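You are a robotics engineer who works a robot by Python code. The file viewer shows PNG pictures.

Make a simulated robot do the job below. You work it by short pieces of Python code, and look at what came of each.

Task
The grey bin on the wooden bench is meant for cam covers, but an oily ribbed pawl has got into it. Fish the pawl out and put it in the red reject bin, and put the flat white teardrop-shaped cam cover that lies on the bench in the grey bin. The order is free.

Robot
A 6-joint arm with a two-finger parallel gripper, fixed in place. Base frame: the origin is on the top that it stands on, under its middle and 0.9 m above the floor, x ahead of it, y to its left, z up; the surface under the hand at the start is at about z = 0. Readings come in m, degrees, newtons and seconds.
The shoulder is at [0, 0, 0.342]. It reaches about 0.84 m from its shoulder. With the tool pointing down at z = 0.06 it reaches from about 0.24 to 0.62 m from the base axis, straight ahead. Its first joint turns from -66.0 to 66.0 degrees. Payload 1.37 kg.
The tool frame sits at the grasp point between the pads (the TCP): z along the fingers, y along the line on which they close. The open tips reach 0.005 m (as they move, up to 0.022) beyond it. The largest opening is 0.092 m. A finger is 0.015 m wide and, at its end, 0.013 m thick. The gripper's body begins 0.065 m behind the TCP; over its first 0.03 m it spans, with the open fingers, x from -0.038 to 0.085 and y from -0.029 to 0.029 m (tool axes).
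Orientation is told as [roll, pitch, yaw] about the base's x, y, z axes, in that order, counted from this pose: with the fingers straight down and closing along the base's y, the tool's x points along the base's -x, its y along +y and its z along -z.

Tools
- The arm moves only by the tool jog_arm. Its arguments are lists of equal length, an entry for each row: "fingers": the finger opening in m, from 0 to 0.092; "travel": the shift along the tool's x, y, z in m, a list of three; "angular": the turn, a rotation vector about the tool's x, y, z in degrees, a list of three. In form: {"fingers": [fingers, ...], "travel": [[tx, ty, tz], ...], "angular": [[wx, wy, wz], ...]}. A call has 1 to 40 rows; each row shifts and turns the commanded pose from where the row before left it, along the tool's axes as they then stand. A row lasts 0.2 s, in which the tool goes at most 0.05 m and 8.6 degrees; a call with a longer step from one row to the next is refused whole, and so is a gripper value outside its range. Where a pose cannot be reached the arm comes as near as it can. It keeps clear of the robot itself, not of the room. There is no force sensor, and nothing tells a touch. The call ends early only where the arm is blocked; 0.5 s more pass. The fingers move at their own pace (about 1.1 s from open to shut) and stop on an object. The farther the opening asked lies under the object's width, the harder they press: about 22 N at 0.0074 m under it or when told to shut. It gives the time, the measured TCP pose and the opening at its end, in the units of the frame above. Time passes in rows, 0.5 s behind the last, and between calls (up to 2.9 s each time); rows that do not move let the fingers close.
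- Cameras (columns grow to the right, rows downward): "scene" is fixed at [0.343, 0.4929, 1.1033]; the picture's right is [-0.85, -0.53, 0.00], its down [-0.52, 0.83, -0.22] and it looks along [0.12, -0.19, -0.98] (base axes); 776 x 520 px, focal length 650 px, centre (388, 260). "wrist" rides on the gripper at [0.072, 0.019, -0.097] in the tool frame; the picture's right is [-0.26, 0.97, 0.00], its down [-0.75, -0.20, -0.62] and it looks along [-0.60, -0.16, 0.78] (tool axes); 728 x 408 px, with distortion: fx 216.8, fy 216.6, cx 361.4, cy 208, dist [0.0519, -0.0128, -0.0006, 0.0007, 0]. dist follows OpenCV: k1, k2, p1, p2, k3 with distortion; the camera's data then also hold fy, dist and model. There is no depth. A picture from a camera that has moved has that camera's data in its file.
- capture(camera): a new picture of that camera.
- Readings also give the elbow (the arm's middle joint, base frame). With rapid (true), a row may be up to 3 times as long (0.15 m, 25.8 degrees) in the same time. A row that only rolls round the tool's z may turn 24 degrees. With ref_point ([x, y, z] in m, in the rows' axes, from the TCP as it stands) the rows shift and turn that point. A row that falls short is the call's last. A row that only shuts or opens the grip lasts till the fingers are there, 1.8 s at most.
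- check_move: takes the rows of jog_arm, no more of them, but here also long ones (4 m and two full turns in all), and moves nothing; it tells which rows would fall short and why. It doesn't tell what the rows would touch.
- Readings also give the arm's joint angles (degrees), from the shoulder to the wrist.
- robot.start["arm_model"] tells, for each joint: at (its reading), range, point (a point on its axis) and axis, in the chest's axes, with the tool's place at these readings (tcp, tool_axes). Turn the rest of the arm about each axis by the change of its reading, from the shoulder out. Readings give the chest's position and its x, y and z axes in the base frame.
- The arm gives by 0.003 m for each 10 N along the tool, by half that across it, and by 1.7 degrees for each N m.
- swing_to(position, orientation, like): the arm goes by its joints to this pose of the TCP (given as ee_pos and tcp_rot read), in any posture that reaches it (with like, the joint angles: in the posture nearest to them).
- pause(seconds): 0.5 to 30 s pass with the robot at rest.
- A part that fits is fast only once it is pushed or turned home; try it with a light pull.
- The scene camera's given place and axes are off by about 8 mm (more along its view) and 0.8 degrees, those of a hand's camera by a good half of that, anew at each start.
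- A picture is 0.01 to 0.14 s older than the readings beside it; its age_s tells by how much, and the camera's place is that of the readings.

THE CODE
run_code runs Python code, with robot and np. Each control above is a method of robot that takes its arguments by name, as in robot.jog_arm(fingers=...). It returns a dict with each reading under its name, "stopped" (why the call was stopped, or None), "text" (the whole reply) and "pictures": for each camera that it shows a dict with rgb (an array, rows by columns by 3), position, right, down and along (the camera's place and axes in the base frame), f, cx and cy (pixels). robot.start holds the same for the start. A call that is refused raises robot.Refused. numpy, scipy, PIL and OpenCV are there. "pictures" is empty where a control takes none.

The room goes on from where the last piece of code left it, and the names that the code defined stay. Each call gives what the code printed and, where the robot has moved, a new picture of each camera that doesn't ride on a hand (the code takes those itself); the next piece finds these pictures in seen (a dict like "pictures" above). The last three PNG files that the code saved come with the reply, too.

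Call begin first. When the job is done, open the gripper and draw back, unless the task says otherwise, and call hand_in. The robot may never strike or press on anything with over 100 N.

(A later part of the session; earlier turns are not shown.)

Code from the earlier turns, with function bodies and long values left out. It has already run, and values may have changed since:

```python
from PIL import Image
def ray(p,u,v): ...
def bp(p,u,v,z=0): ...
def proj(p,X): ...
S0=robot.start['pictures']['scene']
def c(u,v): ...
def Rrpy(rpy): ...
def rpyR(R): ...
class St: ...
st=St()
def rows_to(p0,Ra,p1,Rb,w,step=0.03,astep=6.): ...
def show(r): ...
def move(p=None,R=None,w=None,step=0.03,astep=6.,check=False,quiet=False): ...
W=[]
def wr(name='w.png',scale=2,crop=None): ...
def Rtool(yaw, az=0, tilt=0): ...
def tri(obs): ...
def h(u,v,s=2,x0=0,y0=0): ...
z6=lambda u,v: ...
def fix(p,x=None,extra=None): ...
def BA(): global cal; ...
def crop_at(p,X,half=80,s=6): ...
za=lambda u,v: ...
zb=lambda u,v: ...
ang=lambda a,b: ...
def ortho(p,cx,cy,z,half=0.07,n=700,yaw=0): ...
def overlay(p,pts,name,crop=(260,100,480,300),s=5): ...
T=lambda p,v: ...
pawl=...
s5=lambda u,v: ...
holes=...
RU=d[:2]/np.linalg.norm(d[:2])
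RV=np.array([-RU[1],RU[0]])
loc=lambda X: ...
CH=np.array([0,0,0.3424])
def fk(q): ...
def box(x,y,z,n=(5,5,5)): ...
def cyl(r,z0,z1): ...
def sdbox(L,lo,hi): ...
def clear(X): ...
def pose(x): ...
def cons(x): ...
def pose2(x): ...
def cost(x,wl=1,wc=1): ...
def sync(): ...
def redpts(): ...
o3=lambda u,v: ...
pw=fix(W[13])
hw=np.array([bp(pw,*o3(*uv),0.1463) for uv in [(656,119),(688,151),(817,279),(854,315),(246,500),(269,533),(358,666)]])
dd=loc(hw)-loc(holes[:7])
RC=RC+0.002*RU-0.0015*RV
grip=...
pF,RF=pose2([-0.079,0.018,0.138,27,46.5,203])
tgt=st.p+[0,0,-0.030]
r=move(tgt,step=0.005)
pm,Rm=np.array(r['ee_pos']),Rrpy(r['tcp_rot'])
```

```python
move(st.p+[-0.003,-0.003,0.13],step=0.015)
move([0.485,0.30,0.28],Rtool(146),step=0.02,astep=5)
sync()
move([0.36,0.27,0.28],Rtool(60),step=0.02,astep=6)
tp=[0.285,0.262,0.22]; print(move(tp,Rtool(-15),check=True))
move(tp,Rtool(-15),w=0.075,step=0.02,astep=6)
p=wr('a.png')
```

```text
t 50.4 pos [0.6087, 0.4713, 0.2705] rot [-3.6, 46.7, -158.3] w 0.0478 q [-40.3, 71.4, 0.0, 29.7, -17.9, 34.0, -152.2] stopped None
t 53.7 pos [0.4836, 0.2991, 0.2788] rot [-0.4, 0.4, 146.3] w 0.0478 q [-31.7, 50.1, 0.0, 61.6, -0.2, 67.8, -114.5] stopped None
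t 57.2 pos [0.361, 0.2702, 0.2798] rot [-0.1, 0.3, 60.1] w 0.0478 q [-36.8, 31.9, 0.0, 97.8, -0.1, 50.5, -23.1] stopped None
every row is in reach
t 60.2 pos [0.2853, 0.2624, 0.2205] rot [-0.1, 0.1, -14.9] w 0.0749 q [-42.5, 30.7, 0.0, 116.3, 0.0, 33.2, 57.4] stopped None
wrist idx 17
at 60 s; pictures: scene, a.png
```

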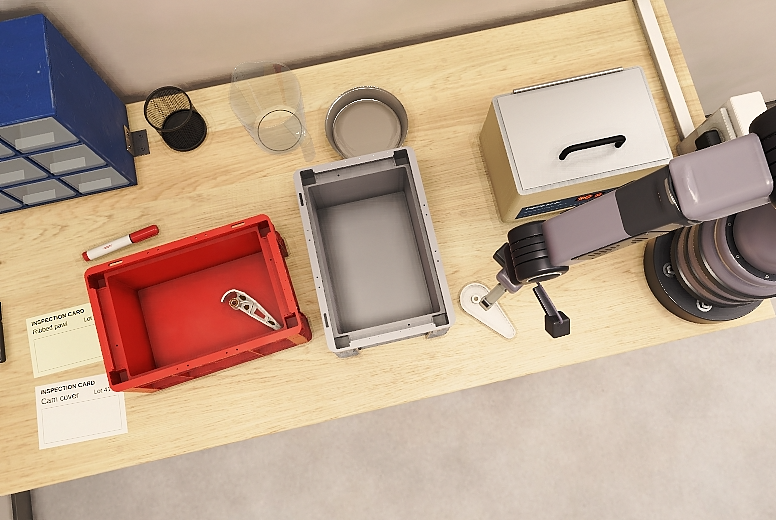

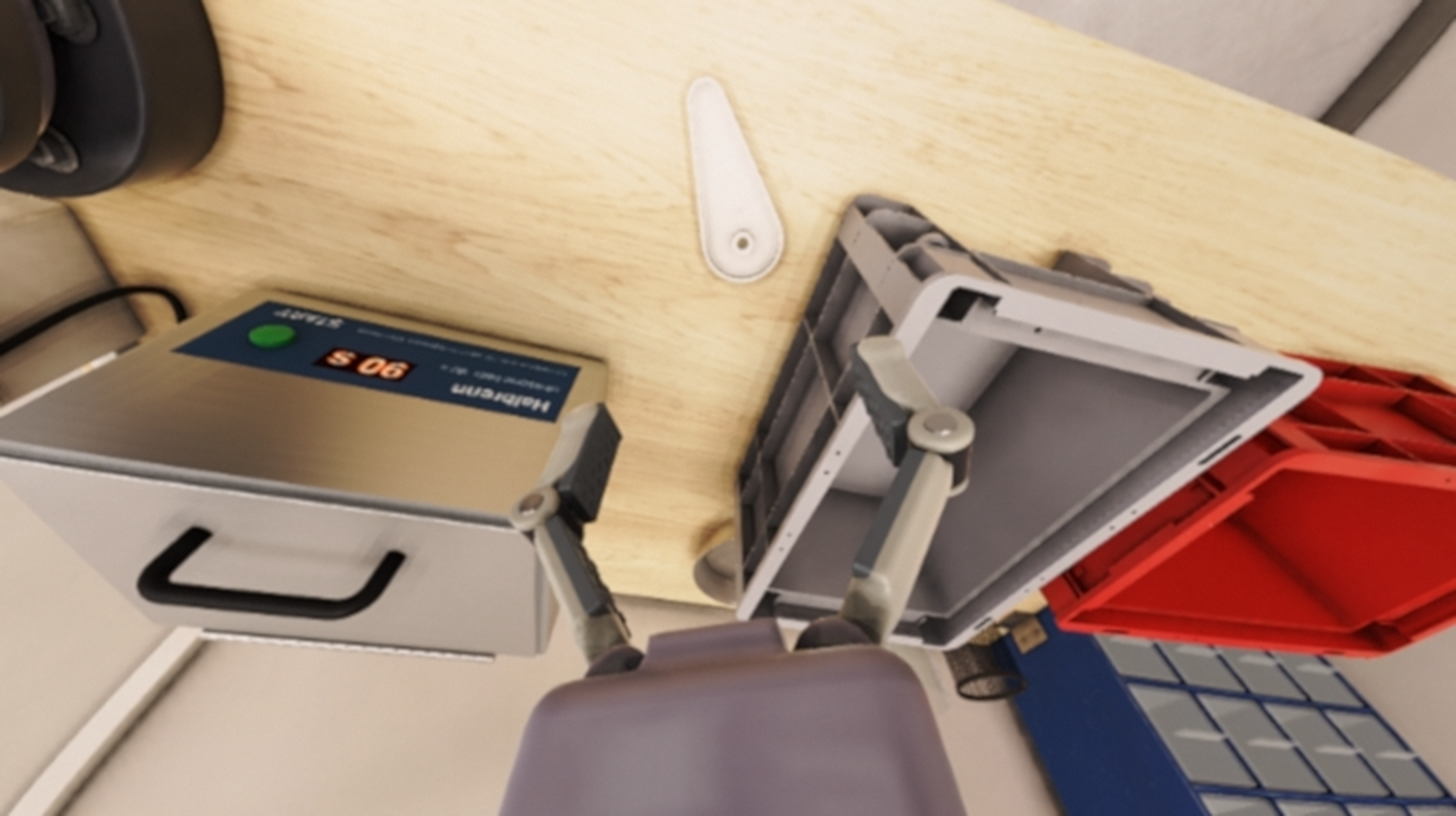

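```python
move([0.28,0.266,0.08],w=0.07,step=0.015)
p=wr('a.png')
crop_at(p,[0.28,0.27,0.005],half=100,s=5).save('z.png')
Image.fromarray(np.hstack([ortho(W[i],0.28,0.27,0.006,yaw=-15) for i in (17,18)])).save('o.png')
```

```text
t 62.6 pos [0.2814, 0.2648, 0.0792] rot [-0.1, 0.1, -14.9] w 0.0696 q [-43.3, 51.2, 0.0, 116.6, -0.1, 12.4, 58.3] stopped None
wrist idx 18
crop origin 266 50
at 63 s; pictures: scene, a.png, z.png, o.png
```

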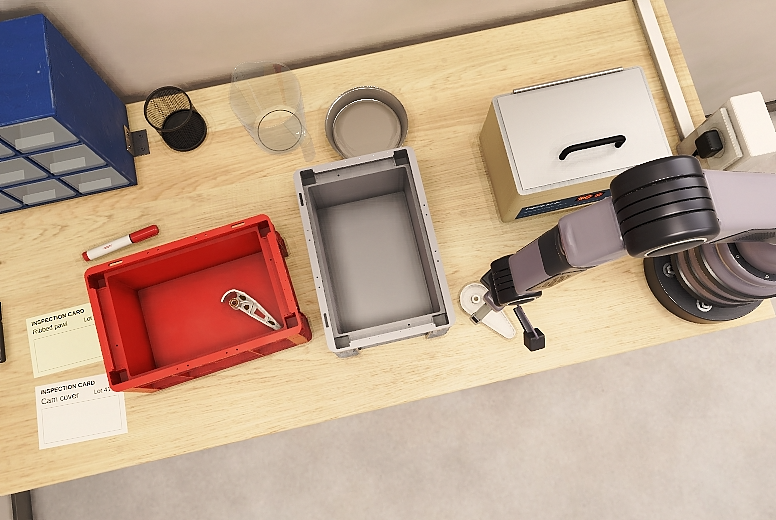

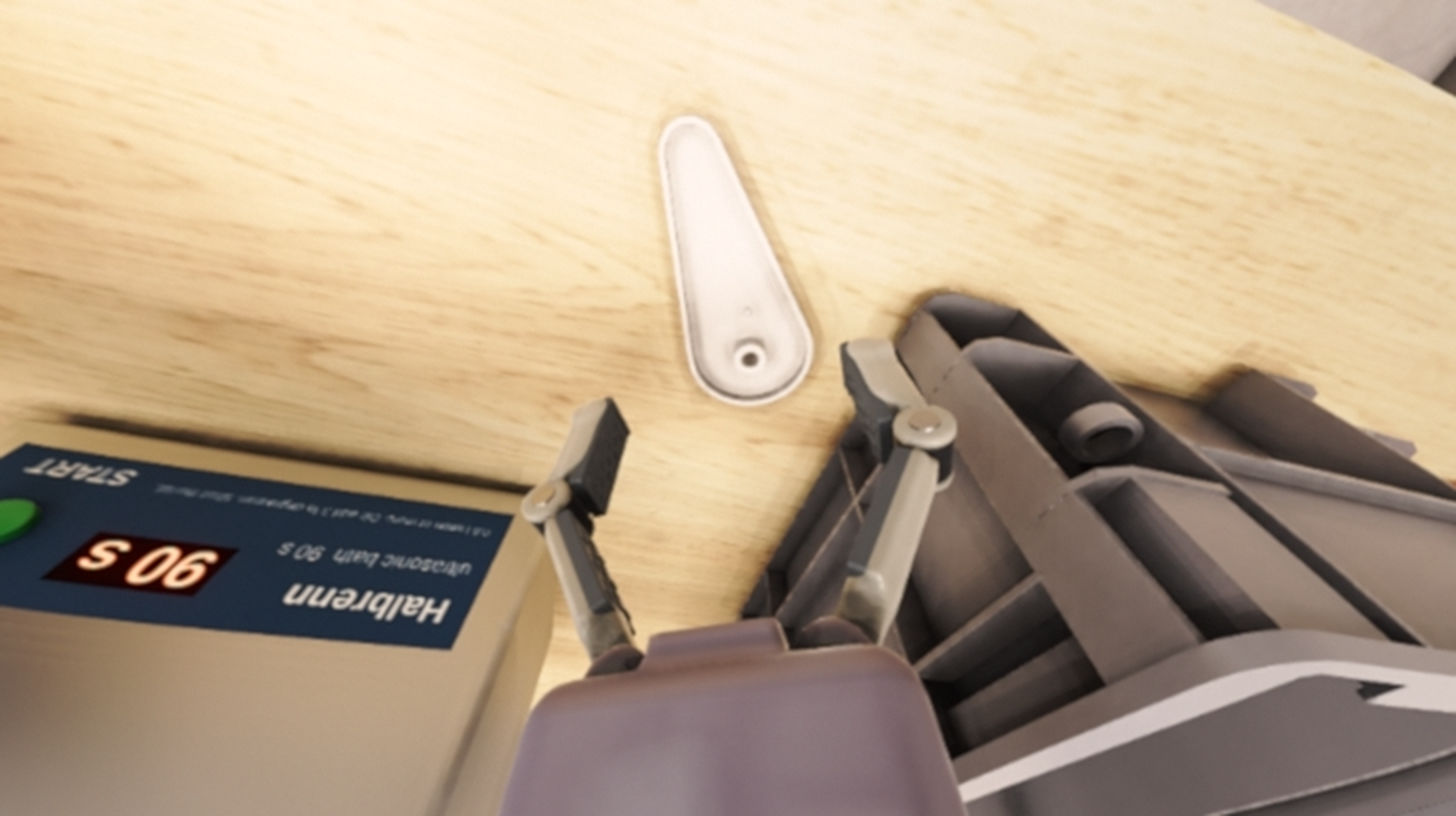

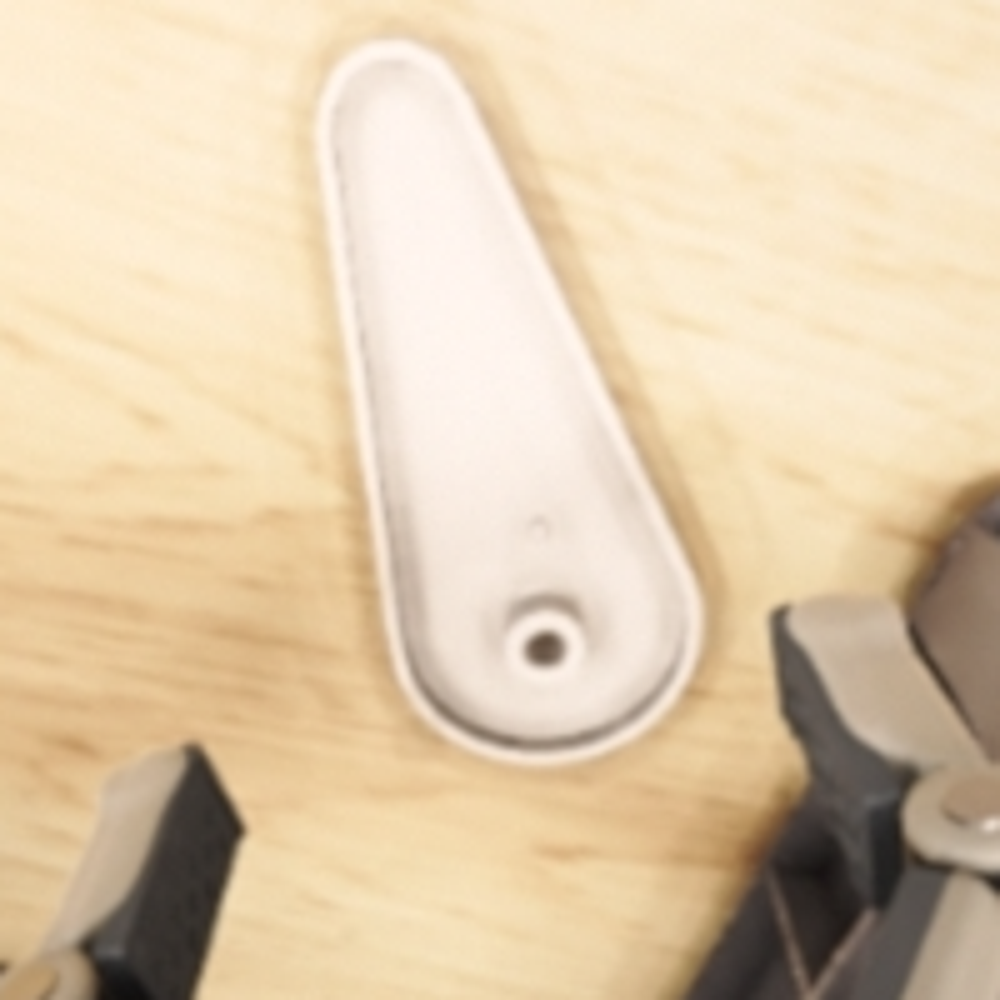

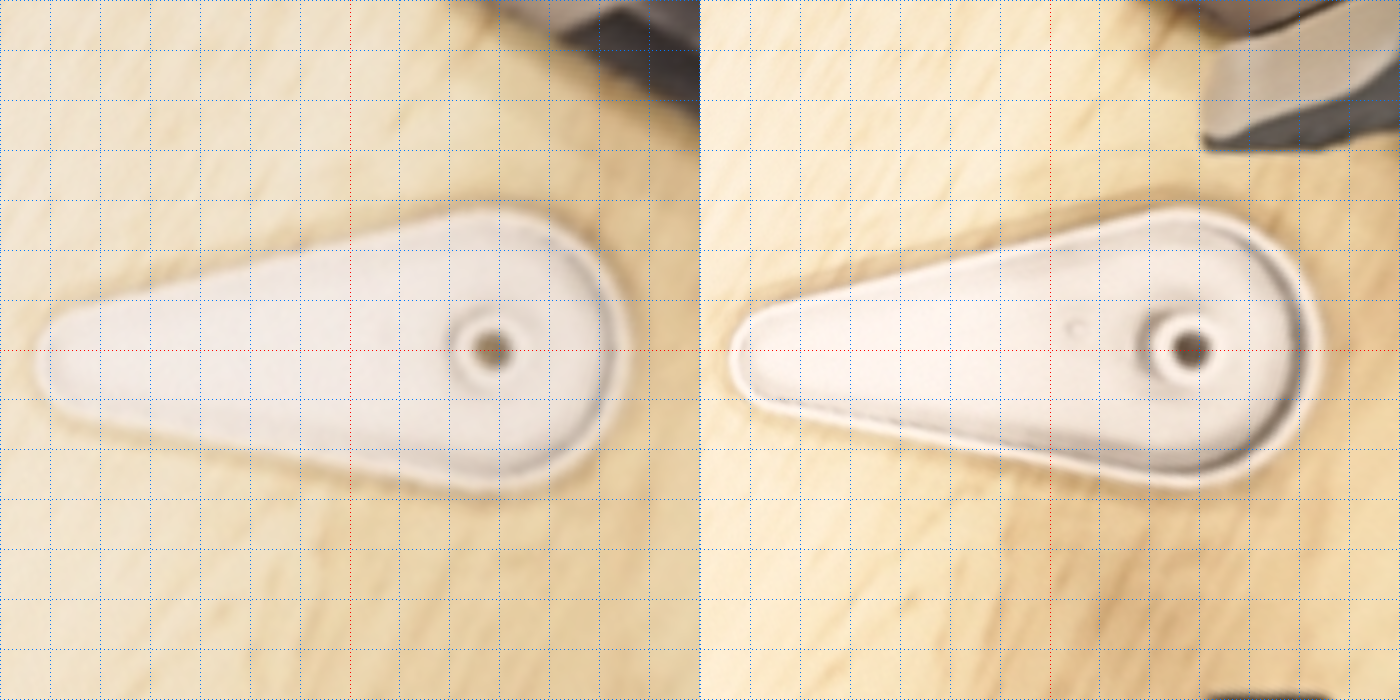

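```python
ax=np.array([np.cos(np.radians(-15)),np.sin(np.radians(-15))])
GC=np.array([0.28,0.27])+0.025*ax; print(GC)
off=np.array(st.last['ee_pos'])-st.p; print(off)
move([GC[0]-0.0007,GC[1]+0.0005,0.08],Rtool(-14.5),w=0.068,step=0.01)
print(move([st.p[0],st.p[1],0.019],check=True,step=0.008))
r=move([st.p[0],st.p[1],0.035],step=0.008)
p=wr('a.png')
Image.fromarray(np.hstack([ortho(p,*GC,0.006,yaw=-15),ortho(p,*GC,r['ee_pos'][2]-0.015,yaw=-15)])).save('o.png')
```

```text
[0.3041 0.2635]
[ 0.0014 -0.0012 -0.0008]
t 63.7 pos [0.3037, 0.2636, 0.0801] rot [-0.2, 0.2, -14.3] w 0.0681 q [-40.9, 52.1, 0.0, 113.0, 0.0, 15.2, 55.2] stopped None
every row is in reach
t 65.1 pos [0.3035, 0.2631, 0.0354] rot [-0.2, 0.2, -14.3] w 0.0681 q [-40.9, 58.8, 0.0, 110.9, -0.1, 10.5, 55.3] stopped None
wrist idx 19
at 65 s; pictures: scene, a.png, o.png
```

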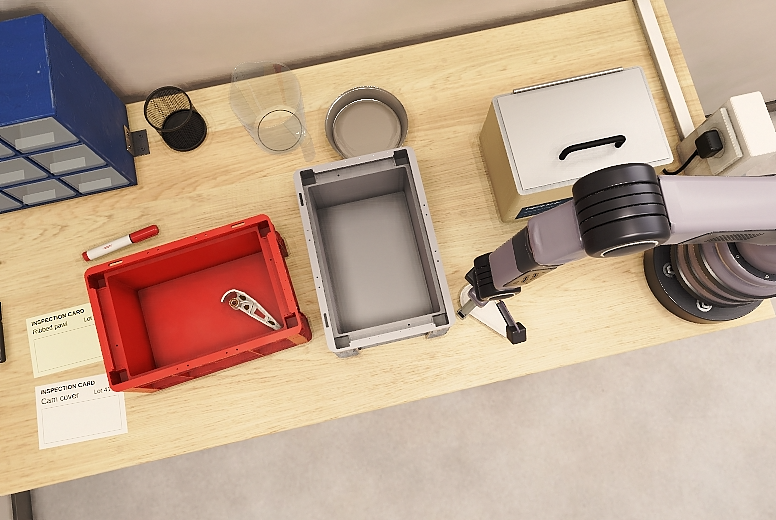

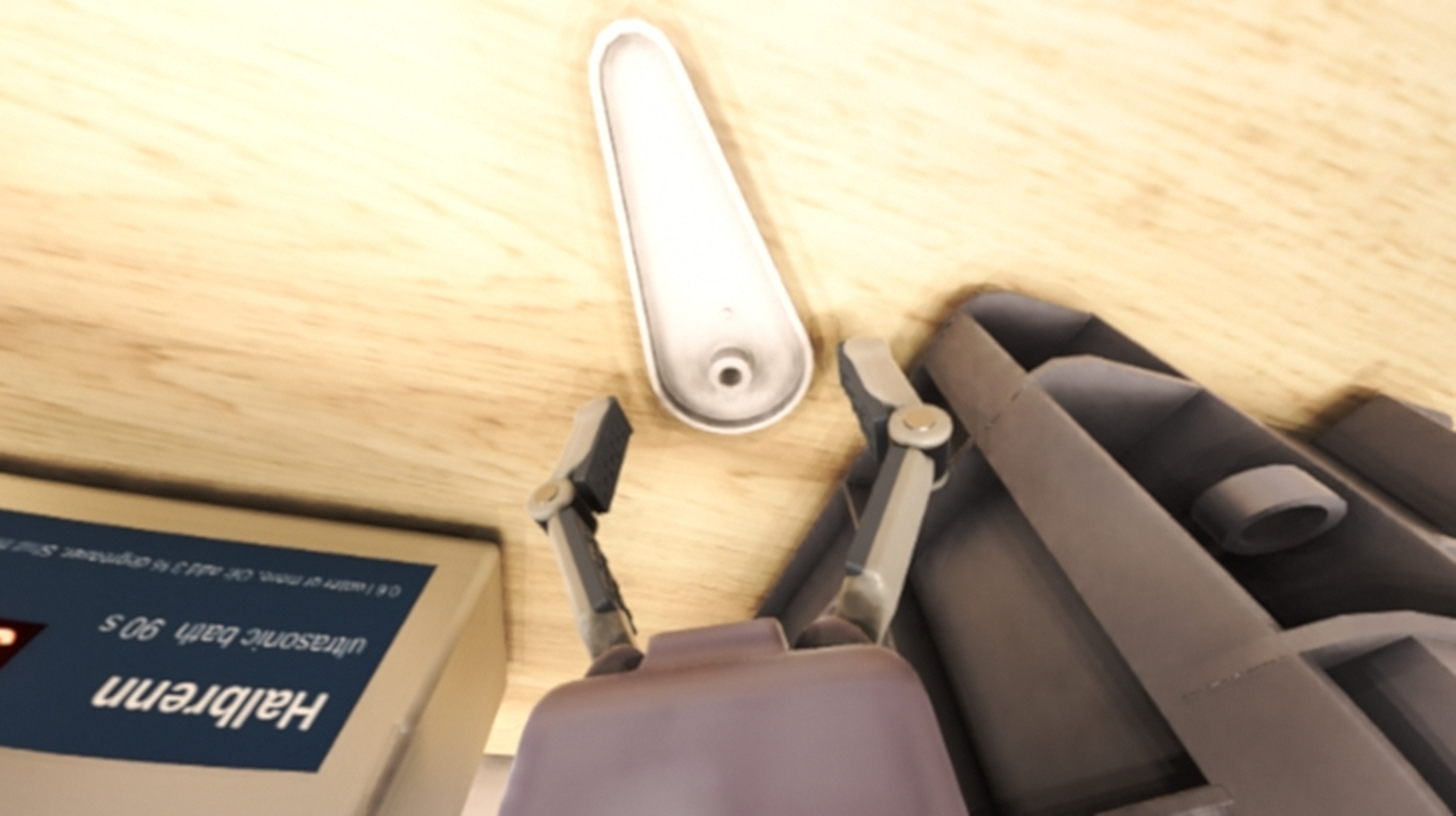

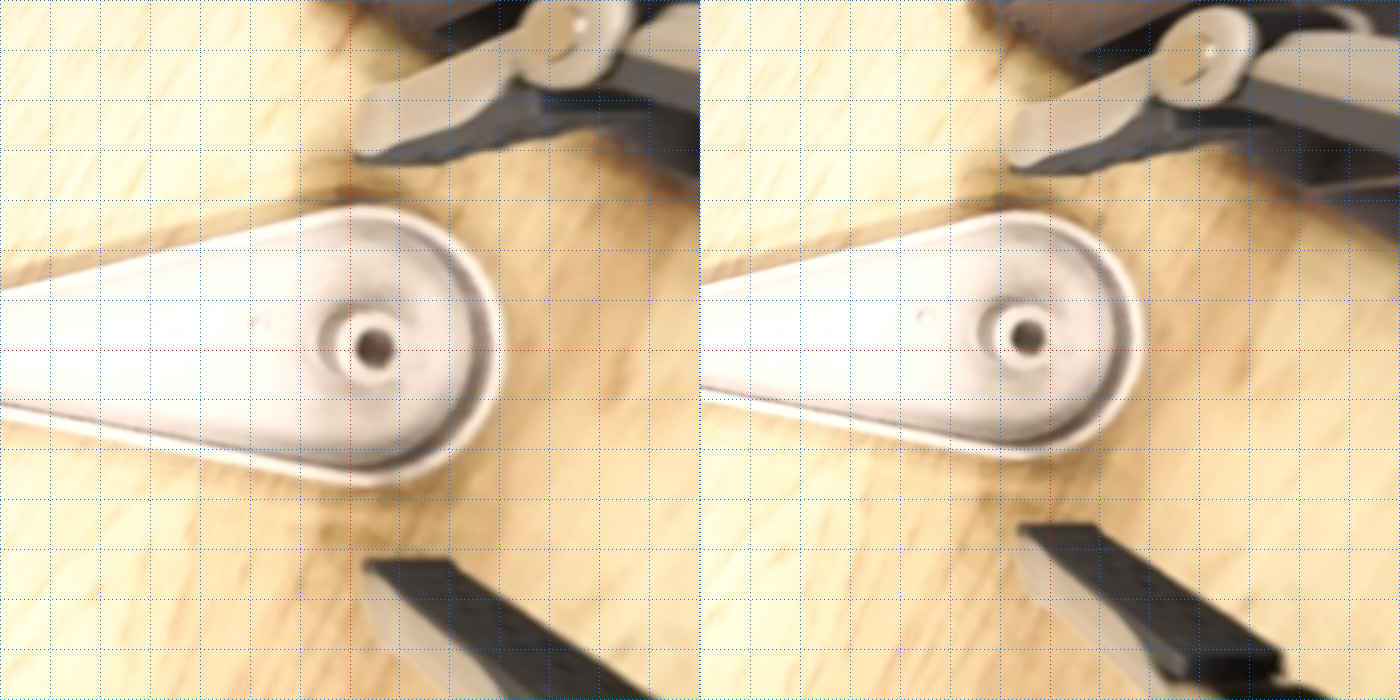

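```python
r=move([st.p[0],st.p[1],0.0195],step=0.004)
move(w=0.06)
move(w=0.051)
r=move(w=0.045)
p=wr('a.png',4,(260,0,500,300))
move(st.p+[-0.003,-0.003,0.025],step=0.005)
p=wr('b.png',4,(260,0,500,300))
```

```text
t 66.2 pos [0.3038, 0.2626, 0.0202] rot [-0.2, 0.2, -14.3] w 0.0681 q [-40.9, 61.3, 0.0, 109.8, -0.1, 9.2, 55.3] stopped None
t 66.8 pos [0.3039, 0.2627, 0.0202] rot [-0.2, 0.2, -14.3] w 0.0597 q [-40.9, 61.3, 0.0, 109.8, -0.1, 9.1, 55.3] stopped None
t 67.6 pos [0.3039, 0.2627, 0.0204] rot [-0.2, 0.2, -14.3] w 0.0558 q [-40.9, 61.3, 0.0, 109.8, -0.2, 9.2, 55.4] stopped None
t 68.0 pos [0.3039, 0.2626, 0.0204] rot [-0.2, 0.2, -14.3] w 0.0558 q [-40.9, 61.3, 0.0, 109.8, -0.2, 9.2, 55.4] stopped None
wrist idx 20
t 69.6 pos [0.3008, 0.2598, 0.0451] rot [-0.2, 0.2, -14.3] w 0.0558 q [-40.9, 57.2, 0.0, 112.4, -0.2, 10.6, 55.4] stopped None
wrist idx 21
at 70 s; pictures: scene, a.png, b.png
```

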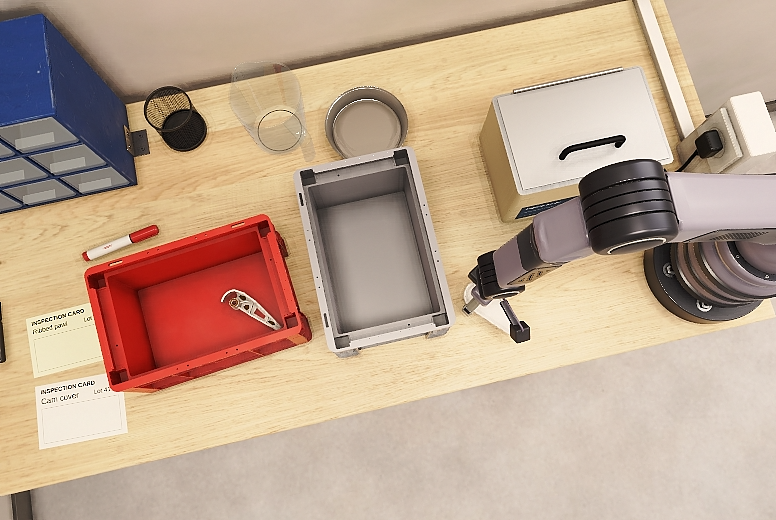

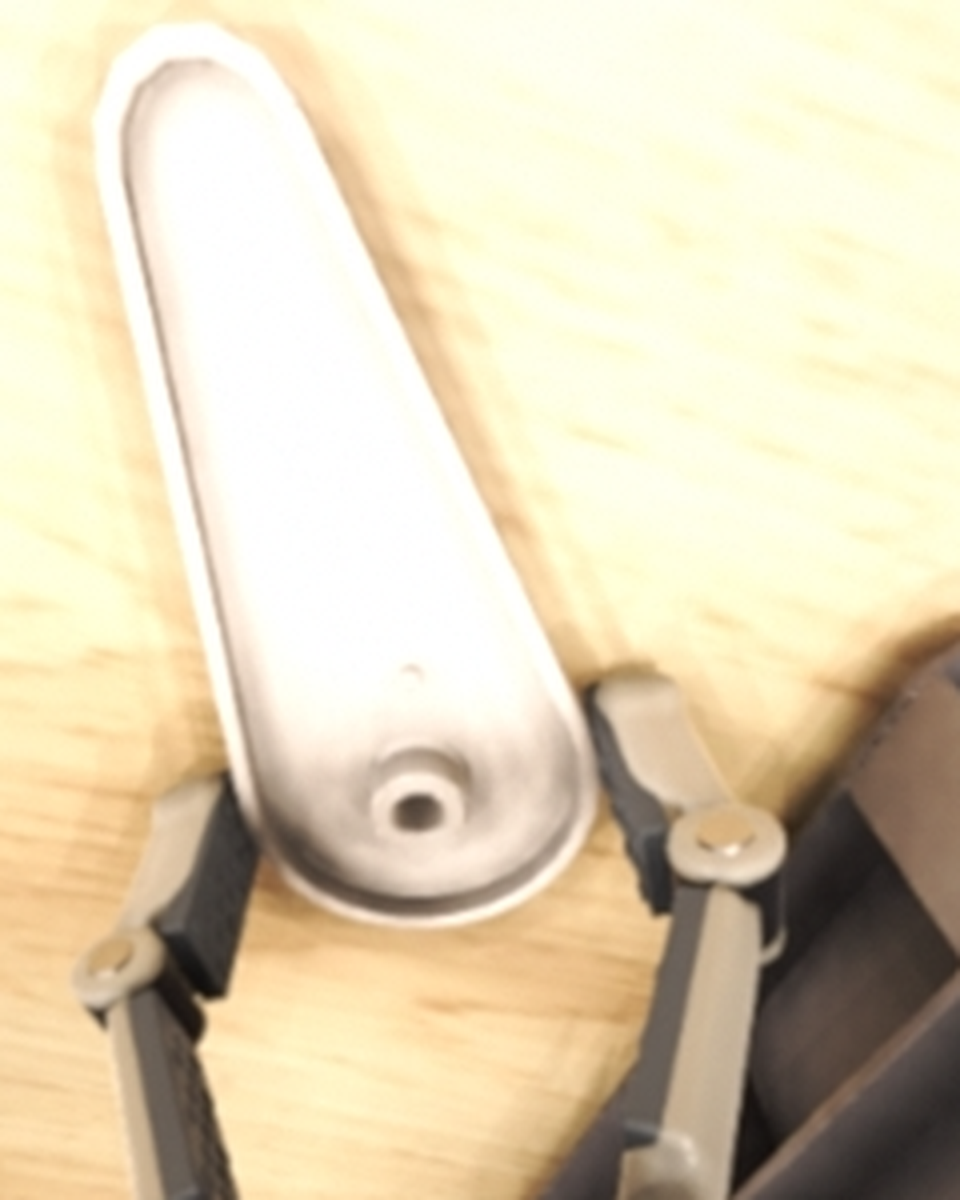

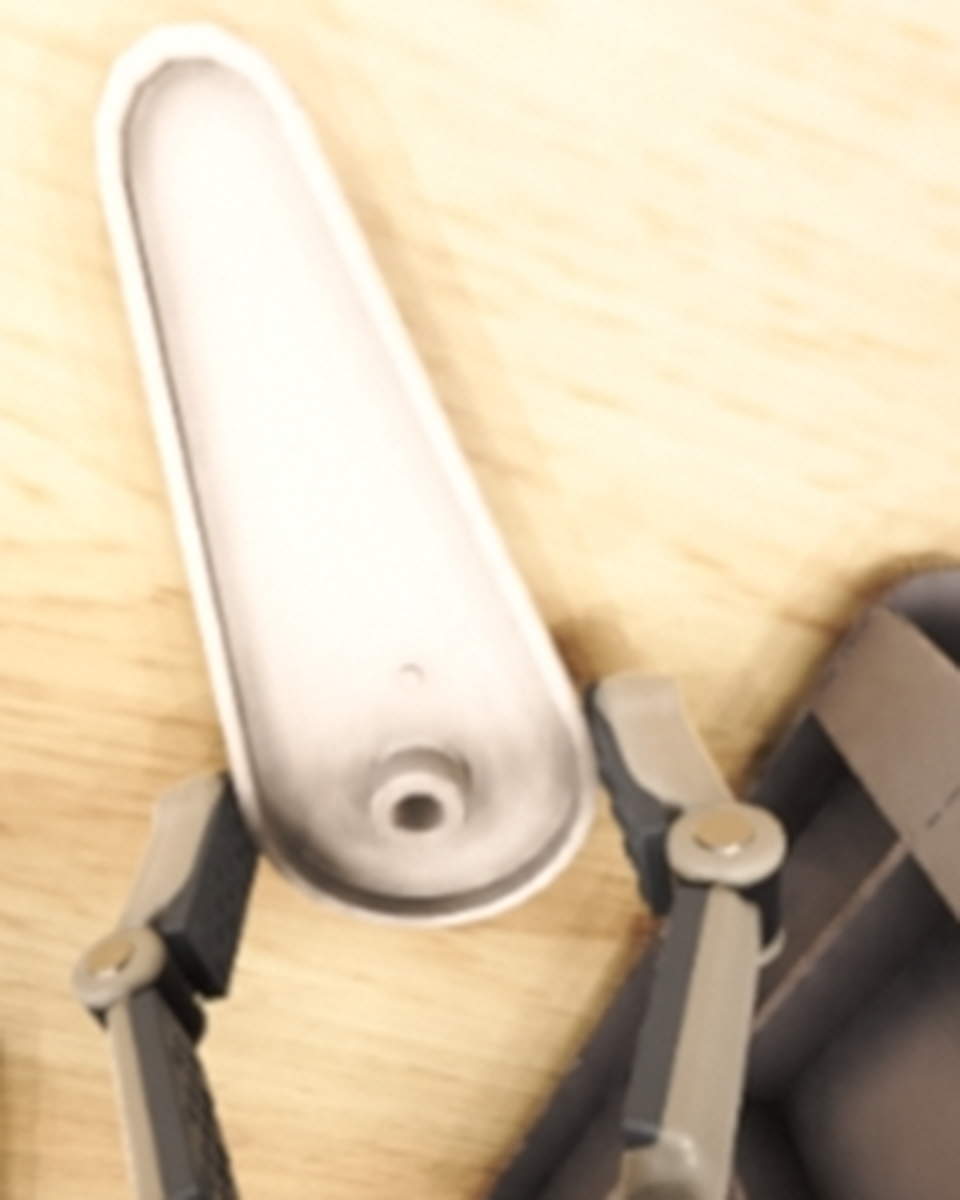

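```python
move([0.292,0.252,0.10],step=0.012)
r=move([0.292,0.252,0.25],step=0.015)
p=wr('a.png')
D=np.array([0.5104,0.2837])
print(move([*D,0.25],Rtool(-45),check=True,step=0.015))
if abs(r['width']-0.0558)<0.002:
    r=move([*D,0.25],Rtool(-45),step=0.015,astep=4)
    p=wr('b.png')
```

```text
t 71.0 pos [0.2922, 0.251, 0.1017] rot [-0.2, 0.2, -14.3] w 0.0558 q [-40.7, 47.8, 0.0, 117.7, -0.1, 14.8, 55.1] stopped None
t 73.5 pos [0.2915, 0.2526, 0.2522] rot [-0.2, 0.2, -14.3] w 0.0558 q [-40.8, 26.8, 0.0, 115.1, -0.1, 38.4, 55.1] stopped None
wrist idx 22
every row is in reach
t 76.9 pos [0.5104, 0.2829, 0.2509] rot [-0.2, -0.1, -44.9] w 0.0558 q [-29.1, 55.6, 0.0, 55.9, -0.1, 68.7, 74.0] stopped None
wrist idx 23
at 77 s; pictures: scene, a.png, b.png
```

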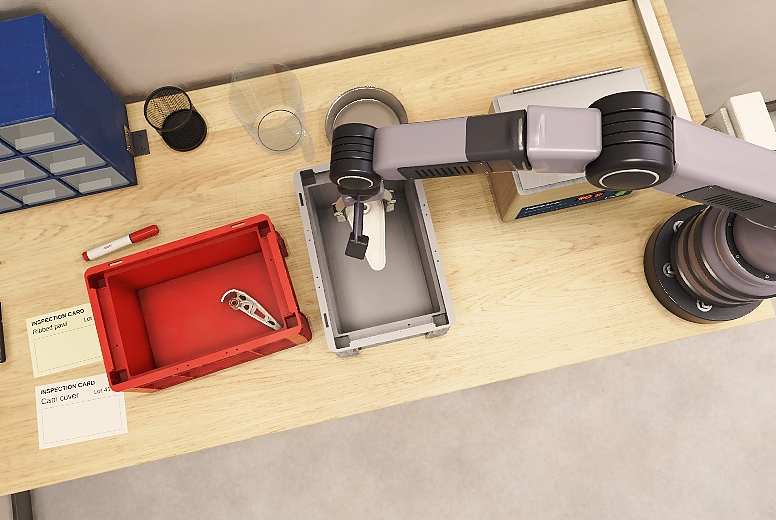

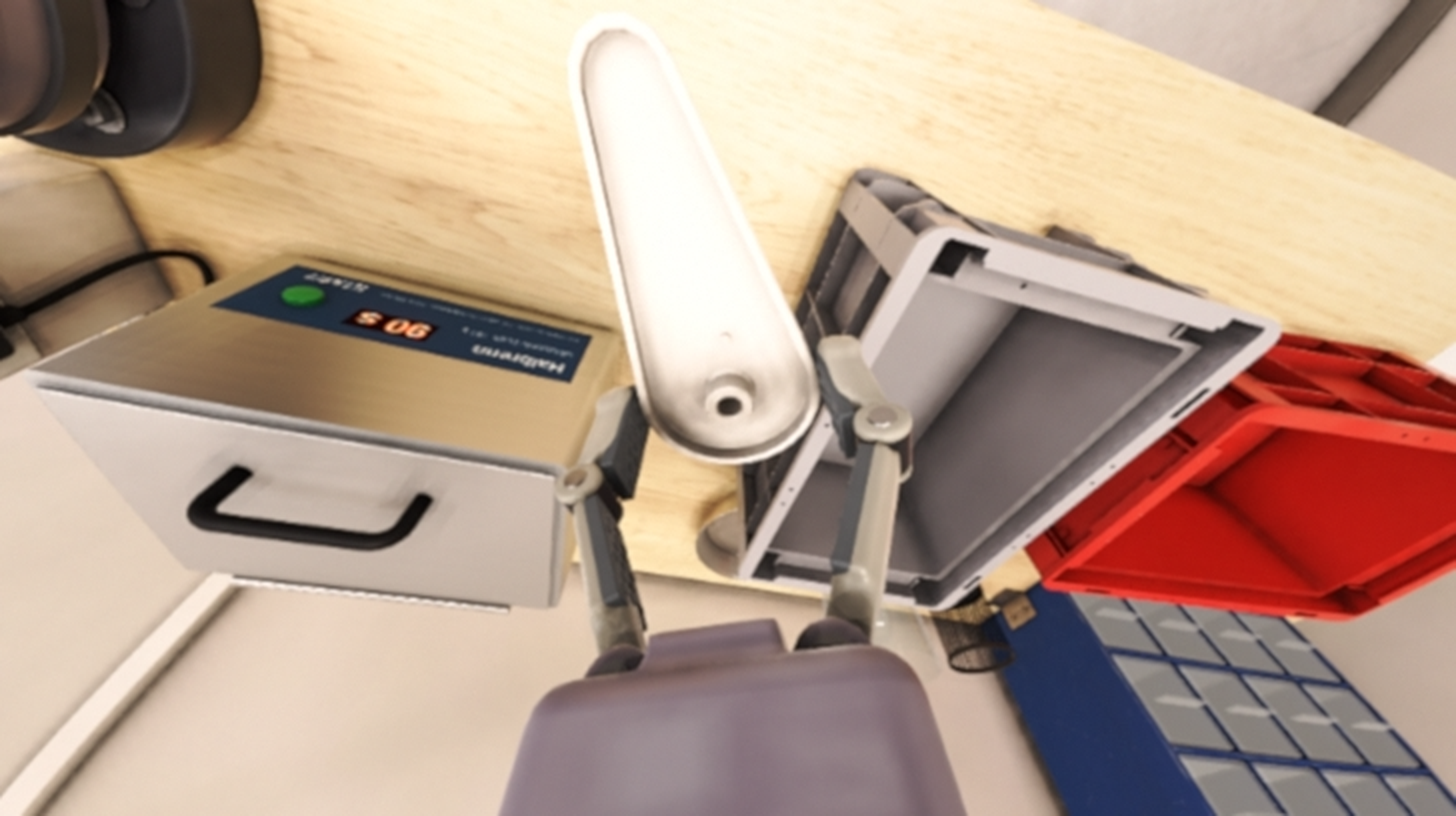

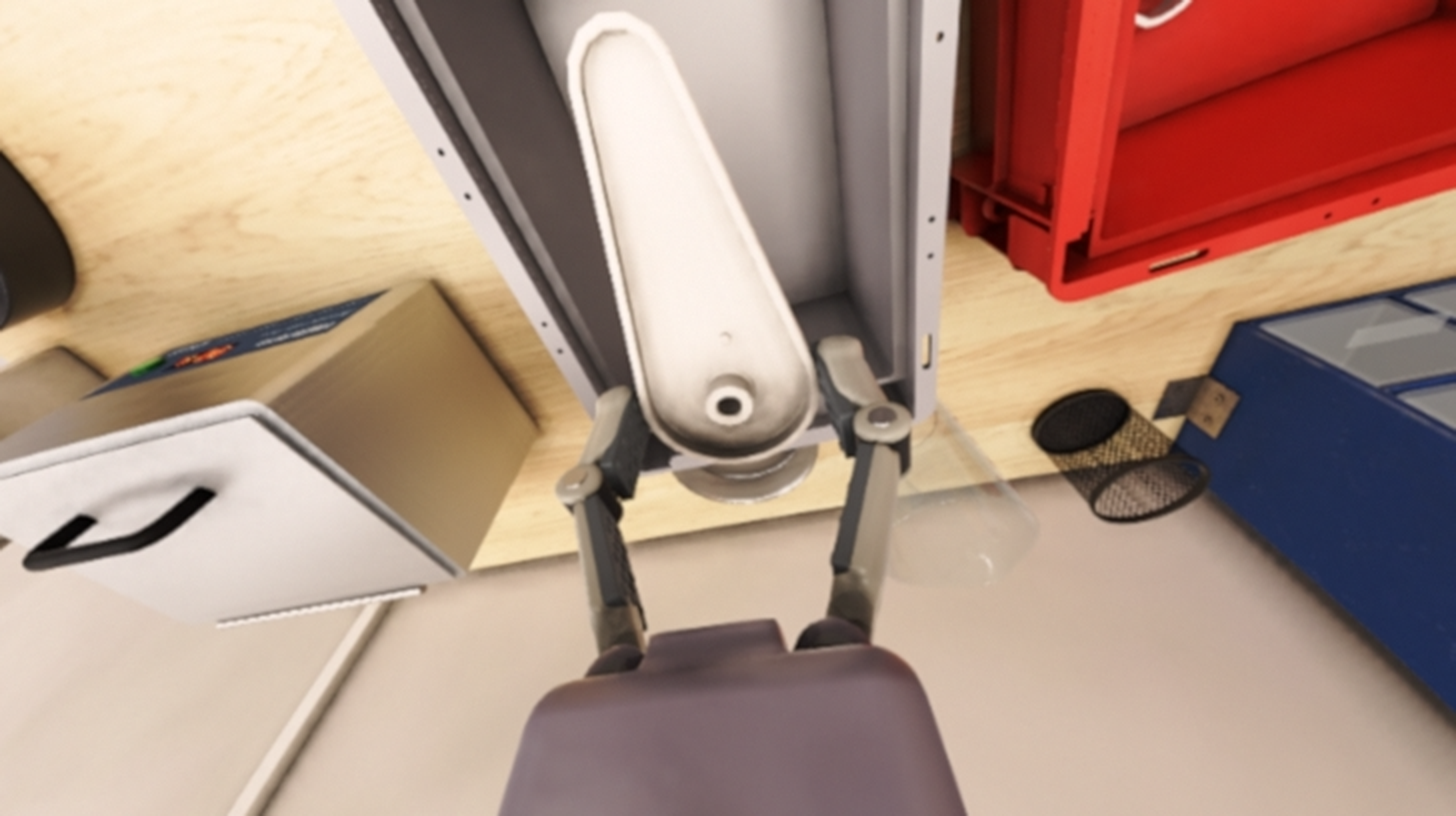

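```python
print(move([*D,0.027],check=True,step=0.015))
r=move([*D,0.06],step=0.015)
off=np.array(r['ee_pos'])-st.p
r=move([*D,0.027-off[2]],step=0.004)
p=wr('a.png')
```

```text
every row is in reach
t 79.9 pos [0.5108, 0.2839, 0.0608] rot [-0.2, -0.1, -44.8] w 0.0558 q [-29.1, 73.3, 0.0, 57.6, -0.2, 49.2, 74.0] stopped None
t 82.1 pos [0.5097, 0.2829, 0.0264] rot [-0.2, -0.1, -44.8] w 0.0558 q [-29.1, 77.6, 0.0, 55.2, -0.2, 47.4, 74.0] stopped None
wrist idx 24
at 82 s; pictures: scene, a.png
```

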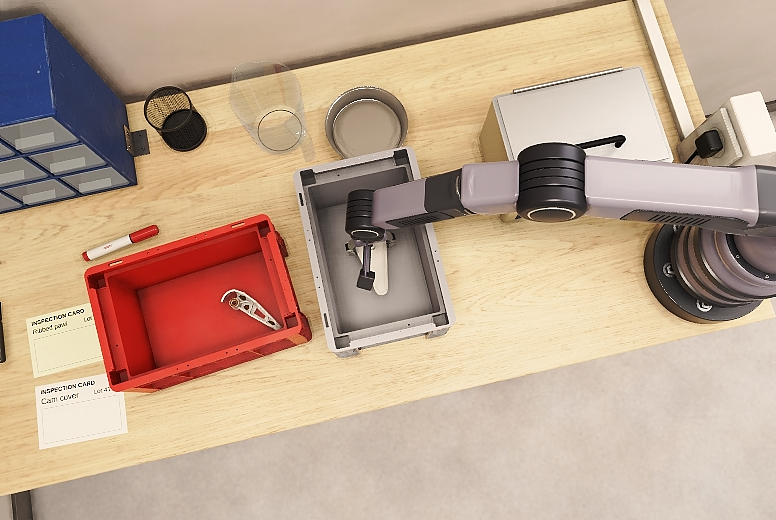

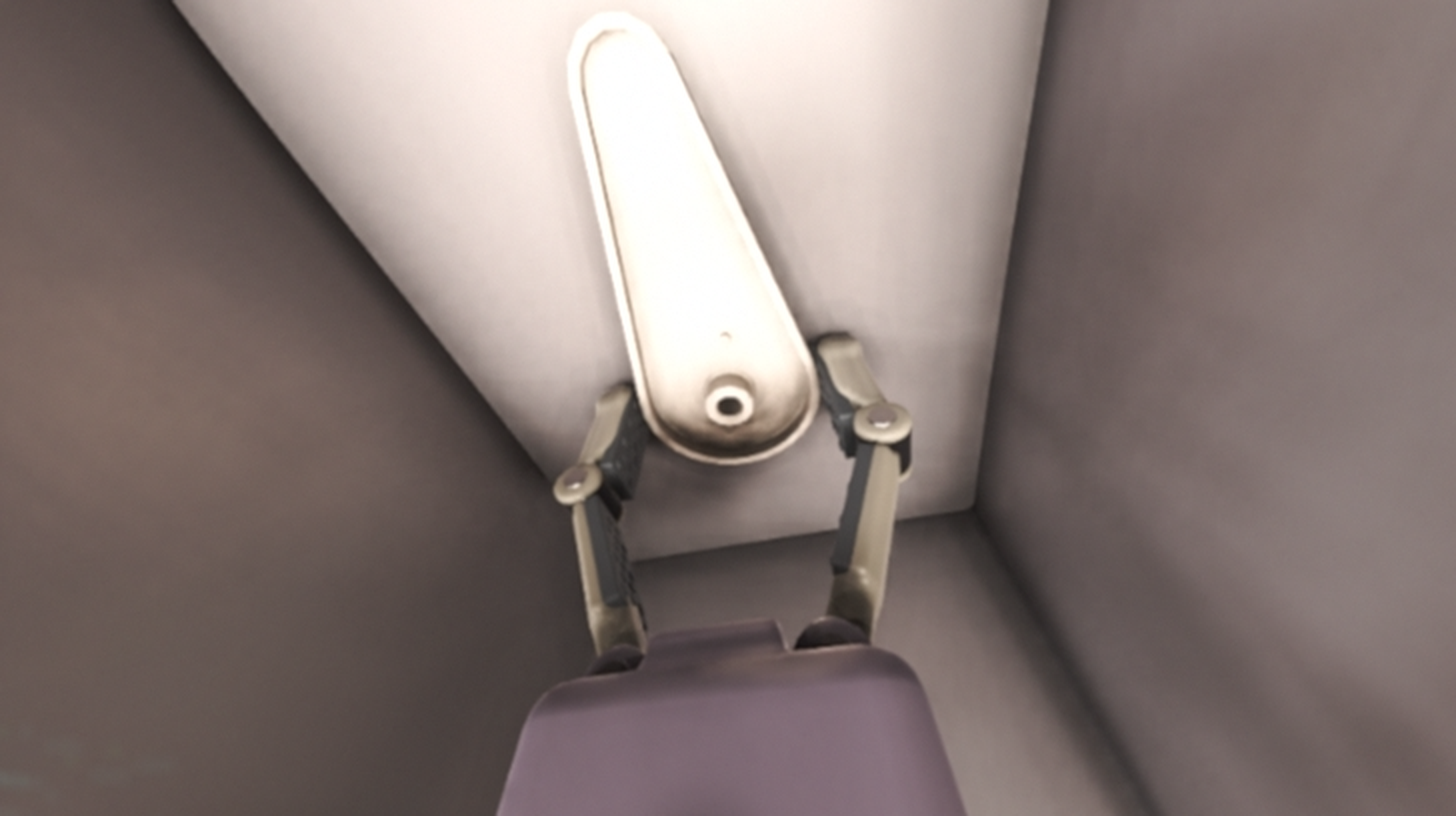

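```python
move(w=0.072)
p=wr('a.png')
move([*D,0.27],step=0.02)
move([0.40,0.12,0.36],Rtool(0),w=0.092,step=0.025)
move([0.3785,-0.0432,0.3828],Rtool(0),step=0.025)
robot.pause(seconds=2)
sc=robot.capture(camera='scene')['pictures']['scene']
d=np.abs(sc['rgb'].astype(int)-S0['rgb'].astype(int)).sum(2)
Image.fromarray(np.clip(d*2,0,255).astype(np.uint8)).resize((1552,1040)).save('d.png')
Image.fromarray(sc['rgb']).crop((70,130,530,410)).resize((1610,980),Image.BICUBIC).save('s.png')
```

```text
t 82.8 pos [0.5097, 0.2829, 0.0263] rot [-0.2, -0.1, -44.8] w 0.0722 q [-29.1, 77.6, 0.0, 55.2, -0.2, 47.4, 74.0] stopped None
wrist idx 25
t 85.9 pos [0.5124, 0.285, 0.2725] rot [-0.2, -0.1, -44.8] w 0.0722 q [-29.1, 54.4, 0.0, 54.3, -0.1, 71.5, 74.0] stopped None
t 88.2 pos [0.4021, 0.1207, 0.362] rot [0.1, -0.1, 0.2] w 0.0918 q [-16.8, 21.1, 0.0, 97.8, 0.0, 61.0, 16.6] stopped None
t 90.0 pos [0.3815, -0.042, 0.3855] rot [0.1, 0.0, 0.1] w 0.0918 q [6.5, 14.4, 0.0, 103.1, 0.1, 62.6, -6.6] stopped None
pos err [0.003  0.0012 0.0027] t: 90.0
ee_pos: [0.3815, -0.042, 0.3855]
tcp_rot: [0.1, 0.0, 0.1]
width: 0.0918
joint angles: [6.5, 14.4, 0.0, 103.1, 0.1, 62.6, -6.6]
elbow: [0.1171, -0.014, 0.6817]
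joints allow a turn about the tool's z of: [170.0, -160.0]
chest position: [0.0003, -0.0008, 0.3424]
chest axes: [[1.0, 0.0, 0.0], [0.0, 1.0, 0.0], [0.0, 0.0, 1.0]]
at 92 s; pictures: scene, a.png, d.png, s.png
```

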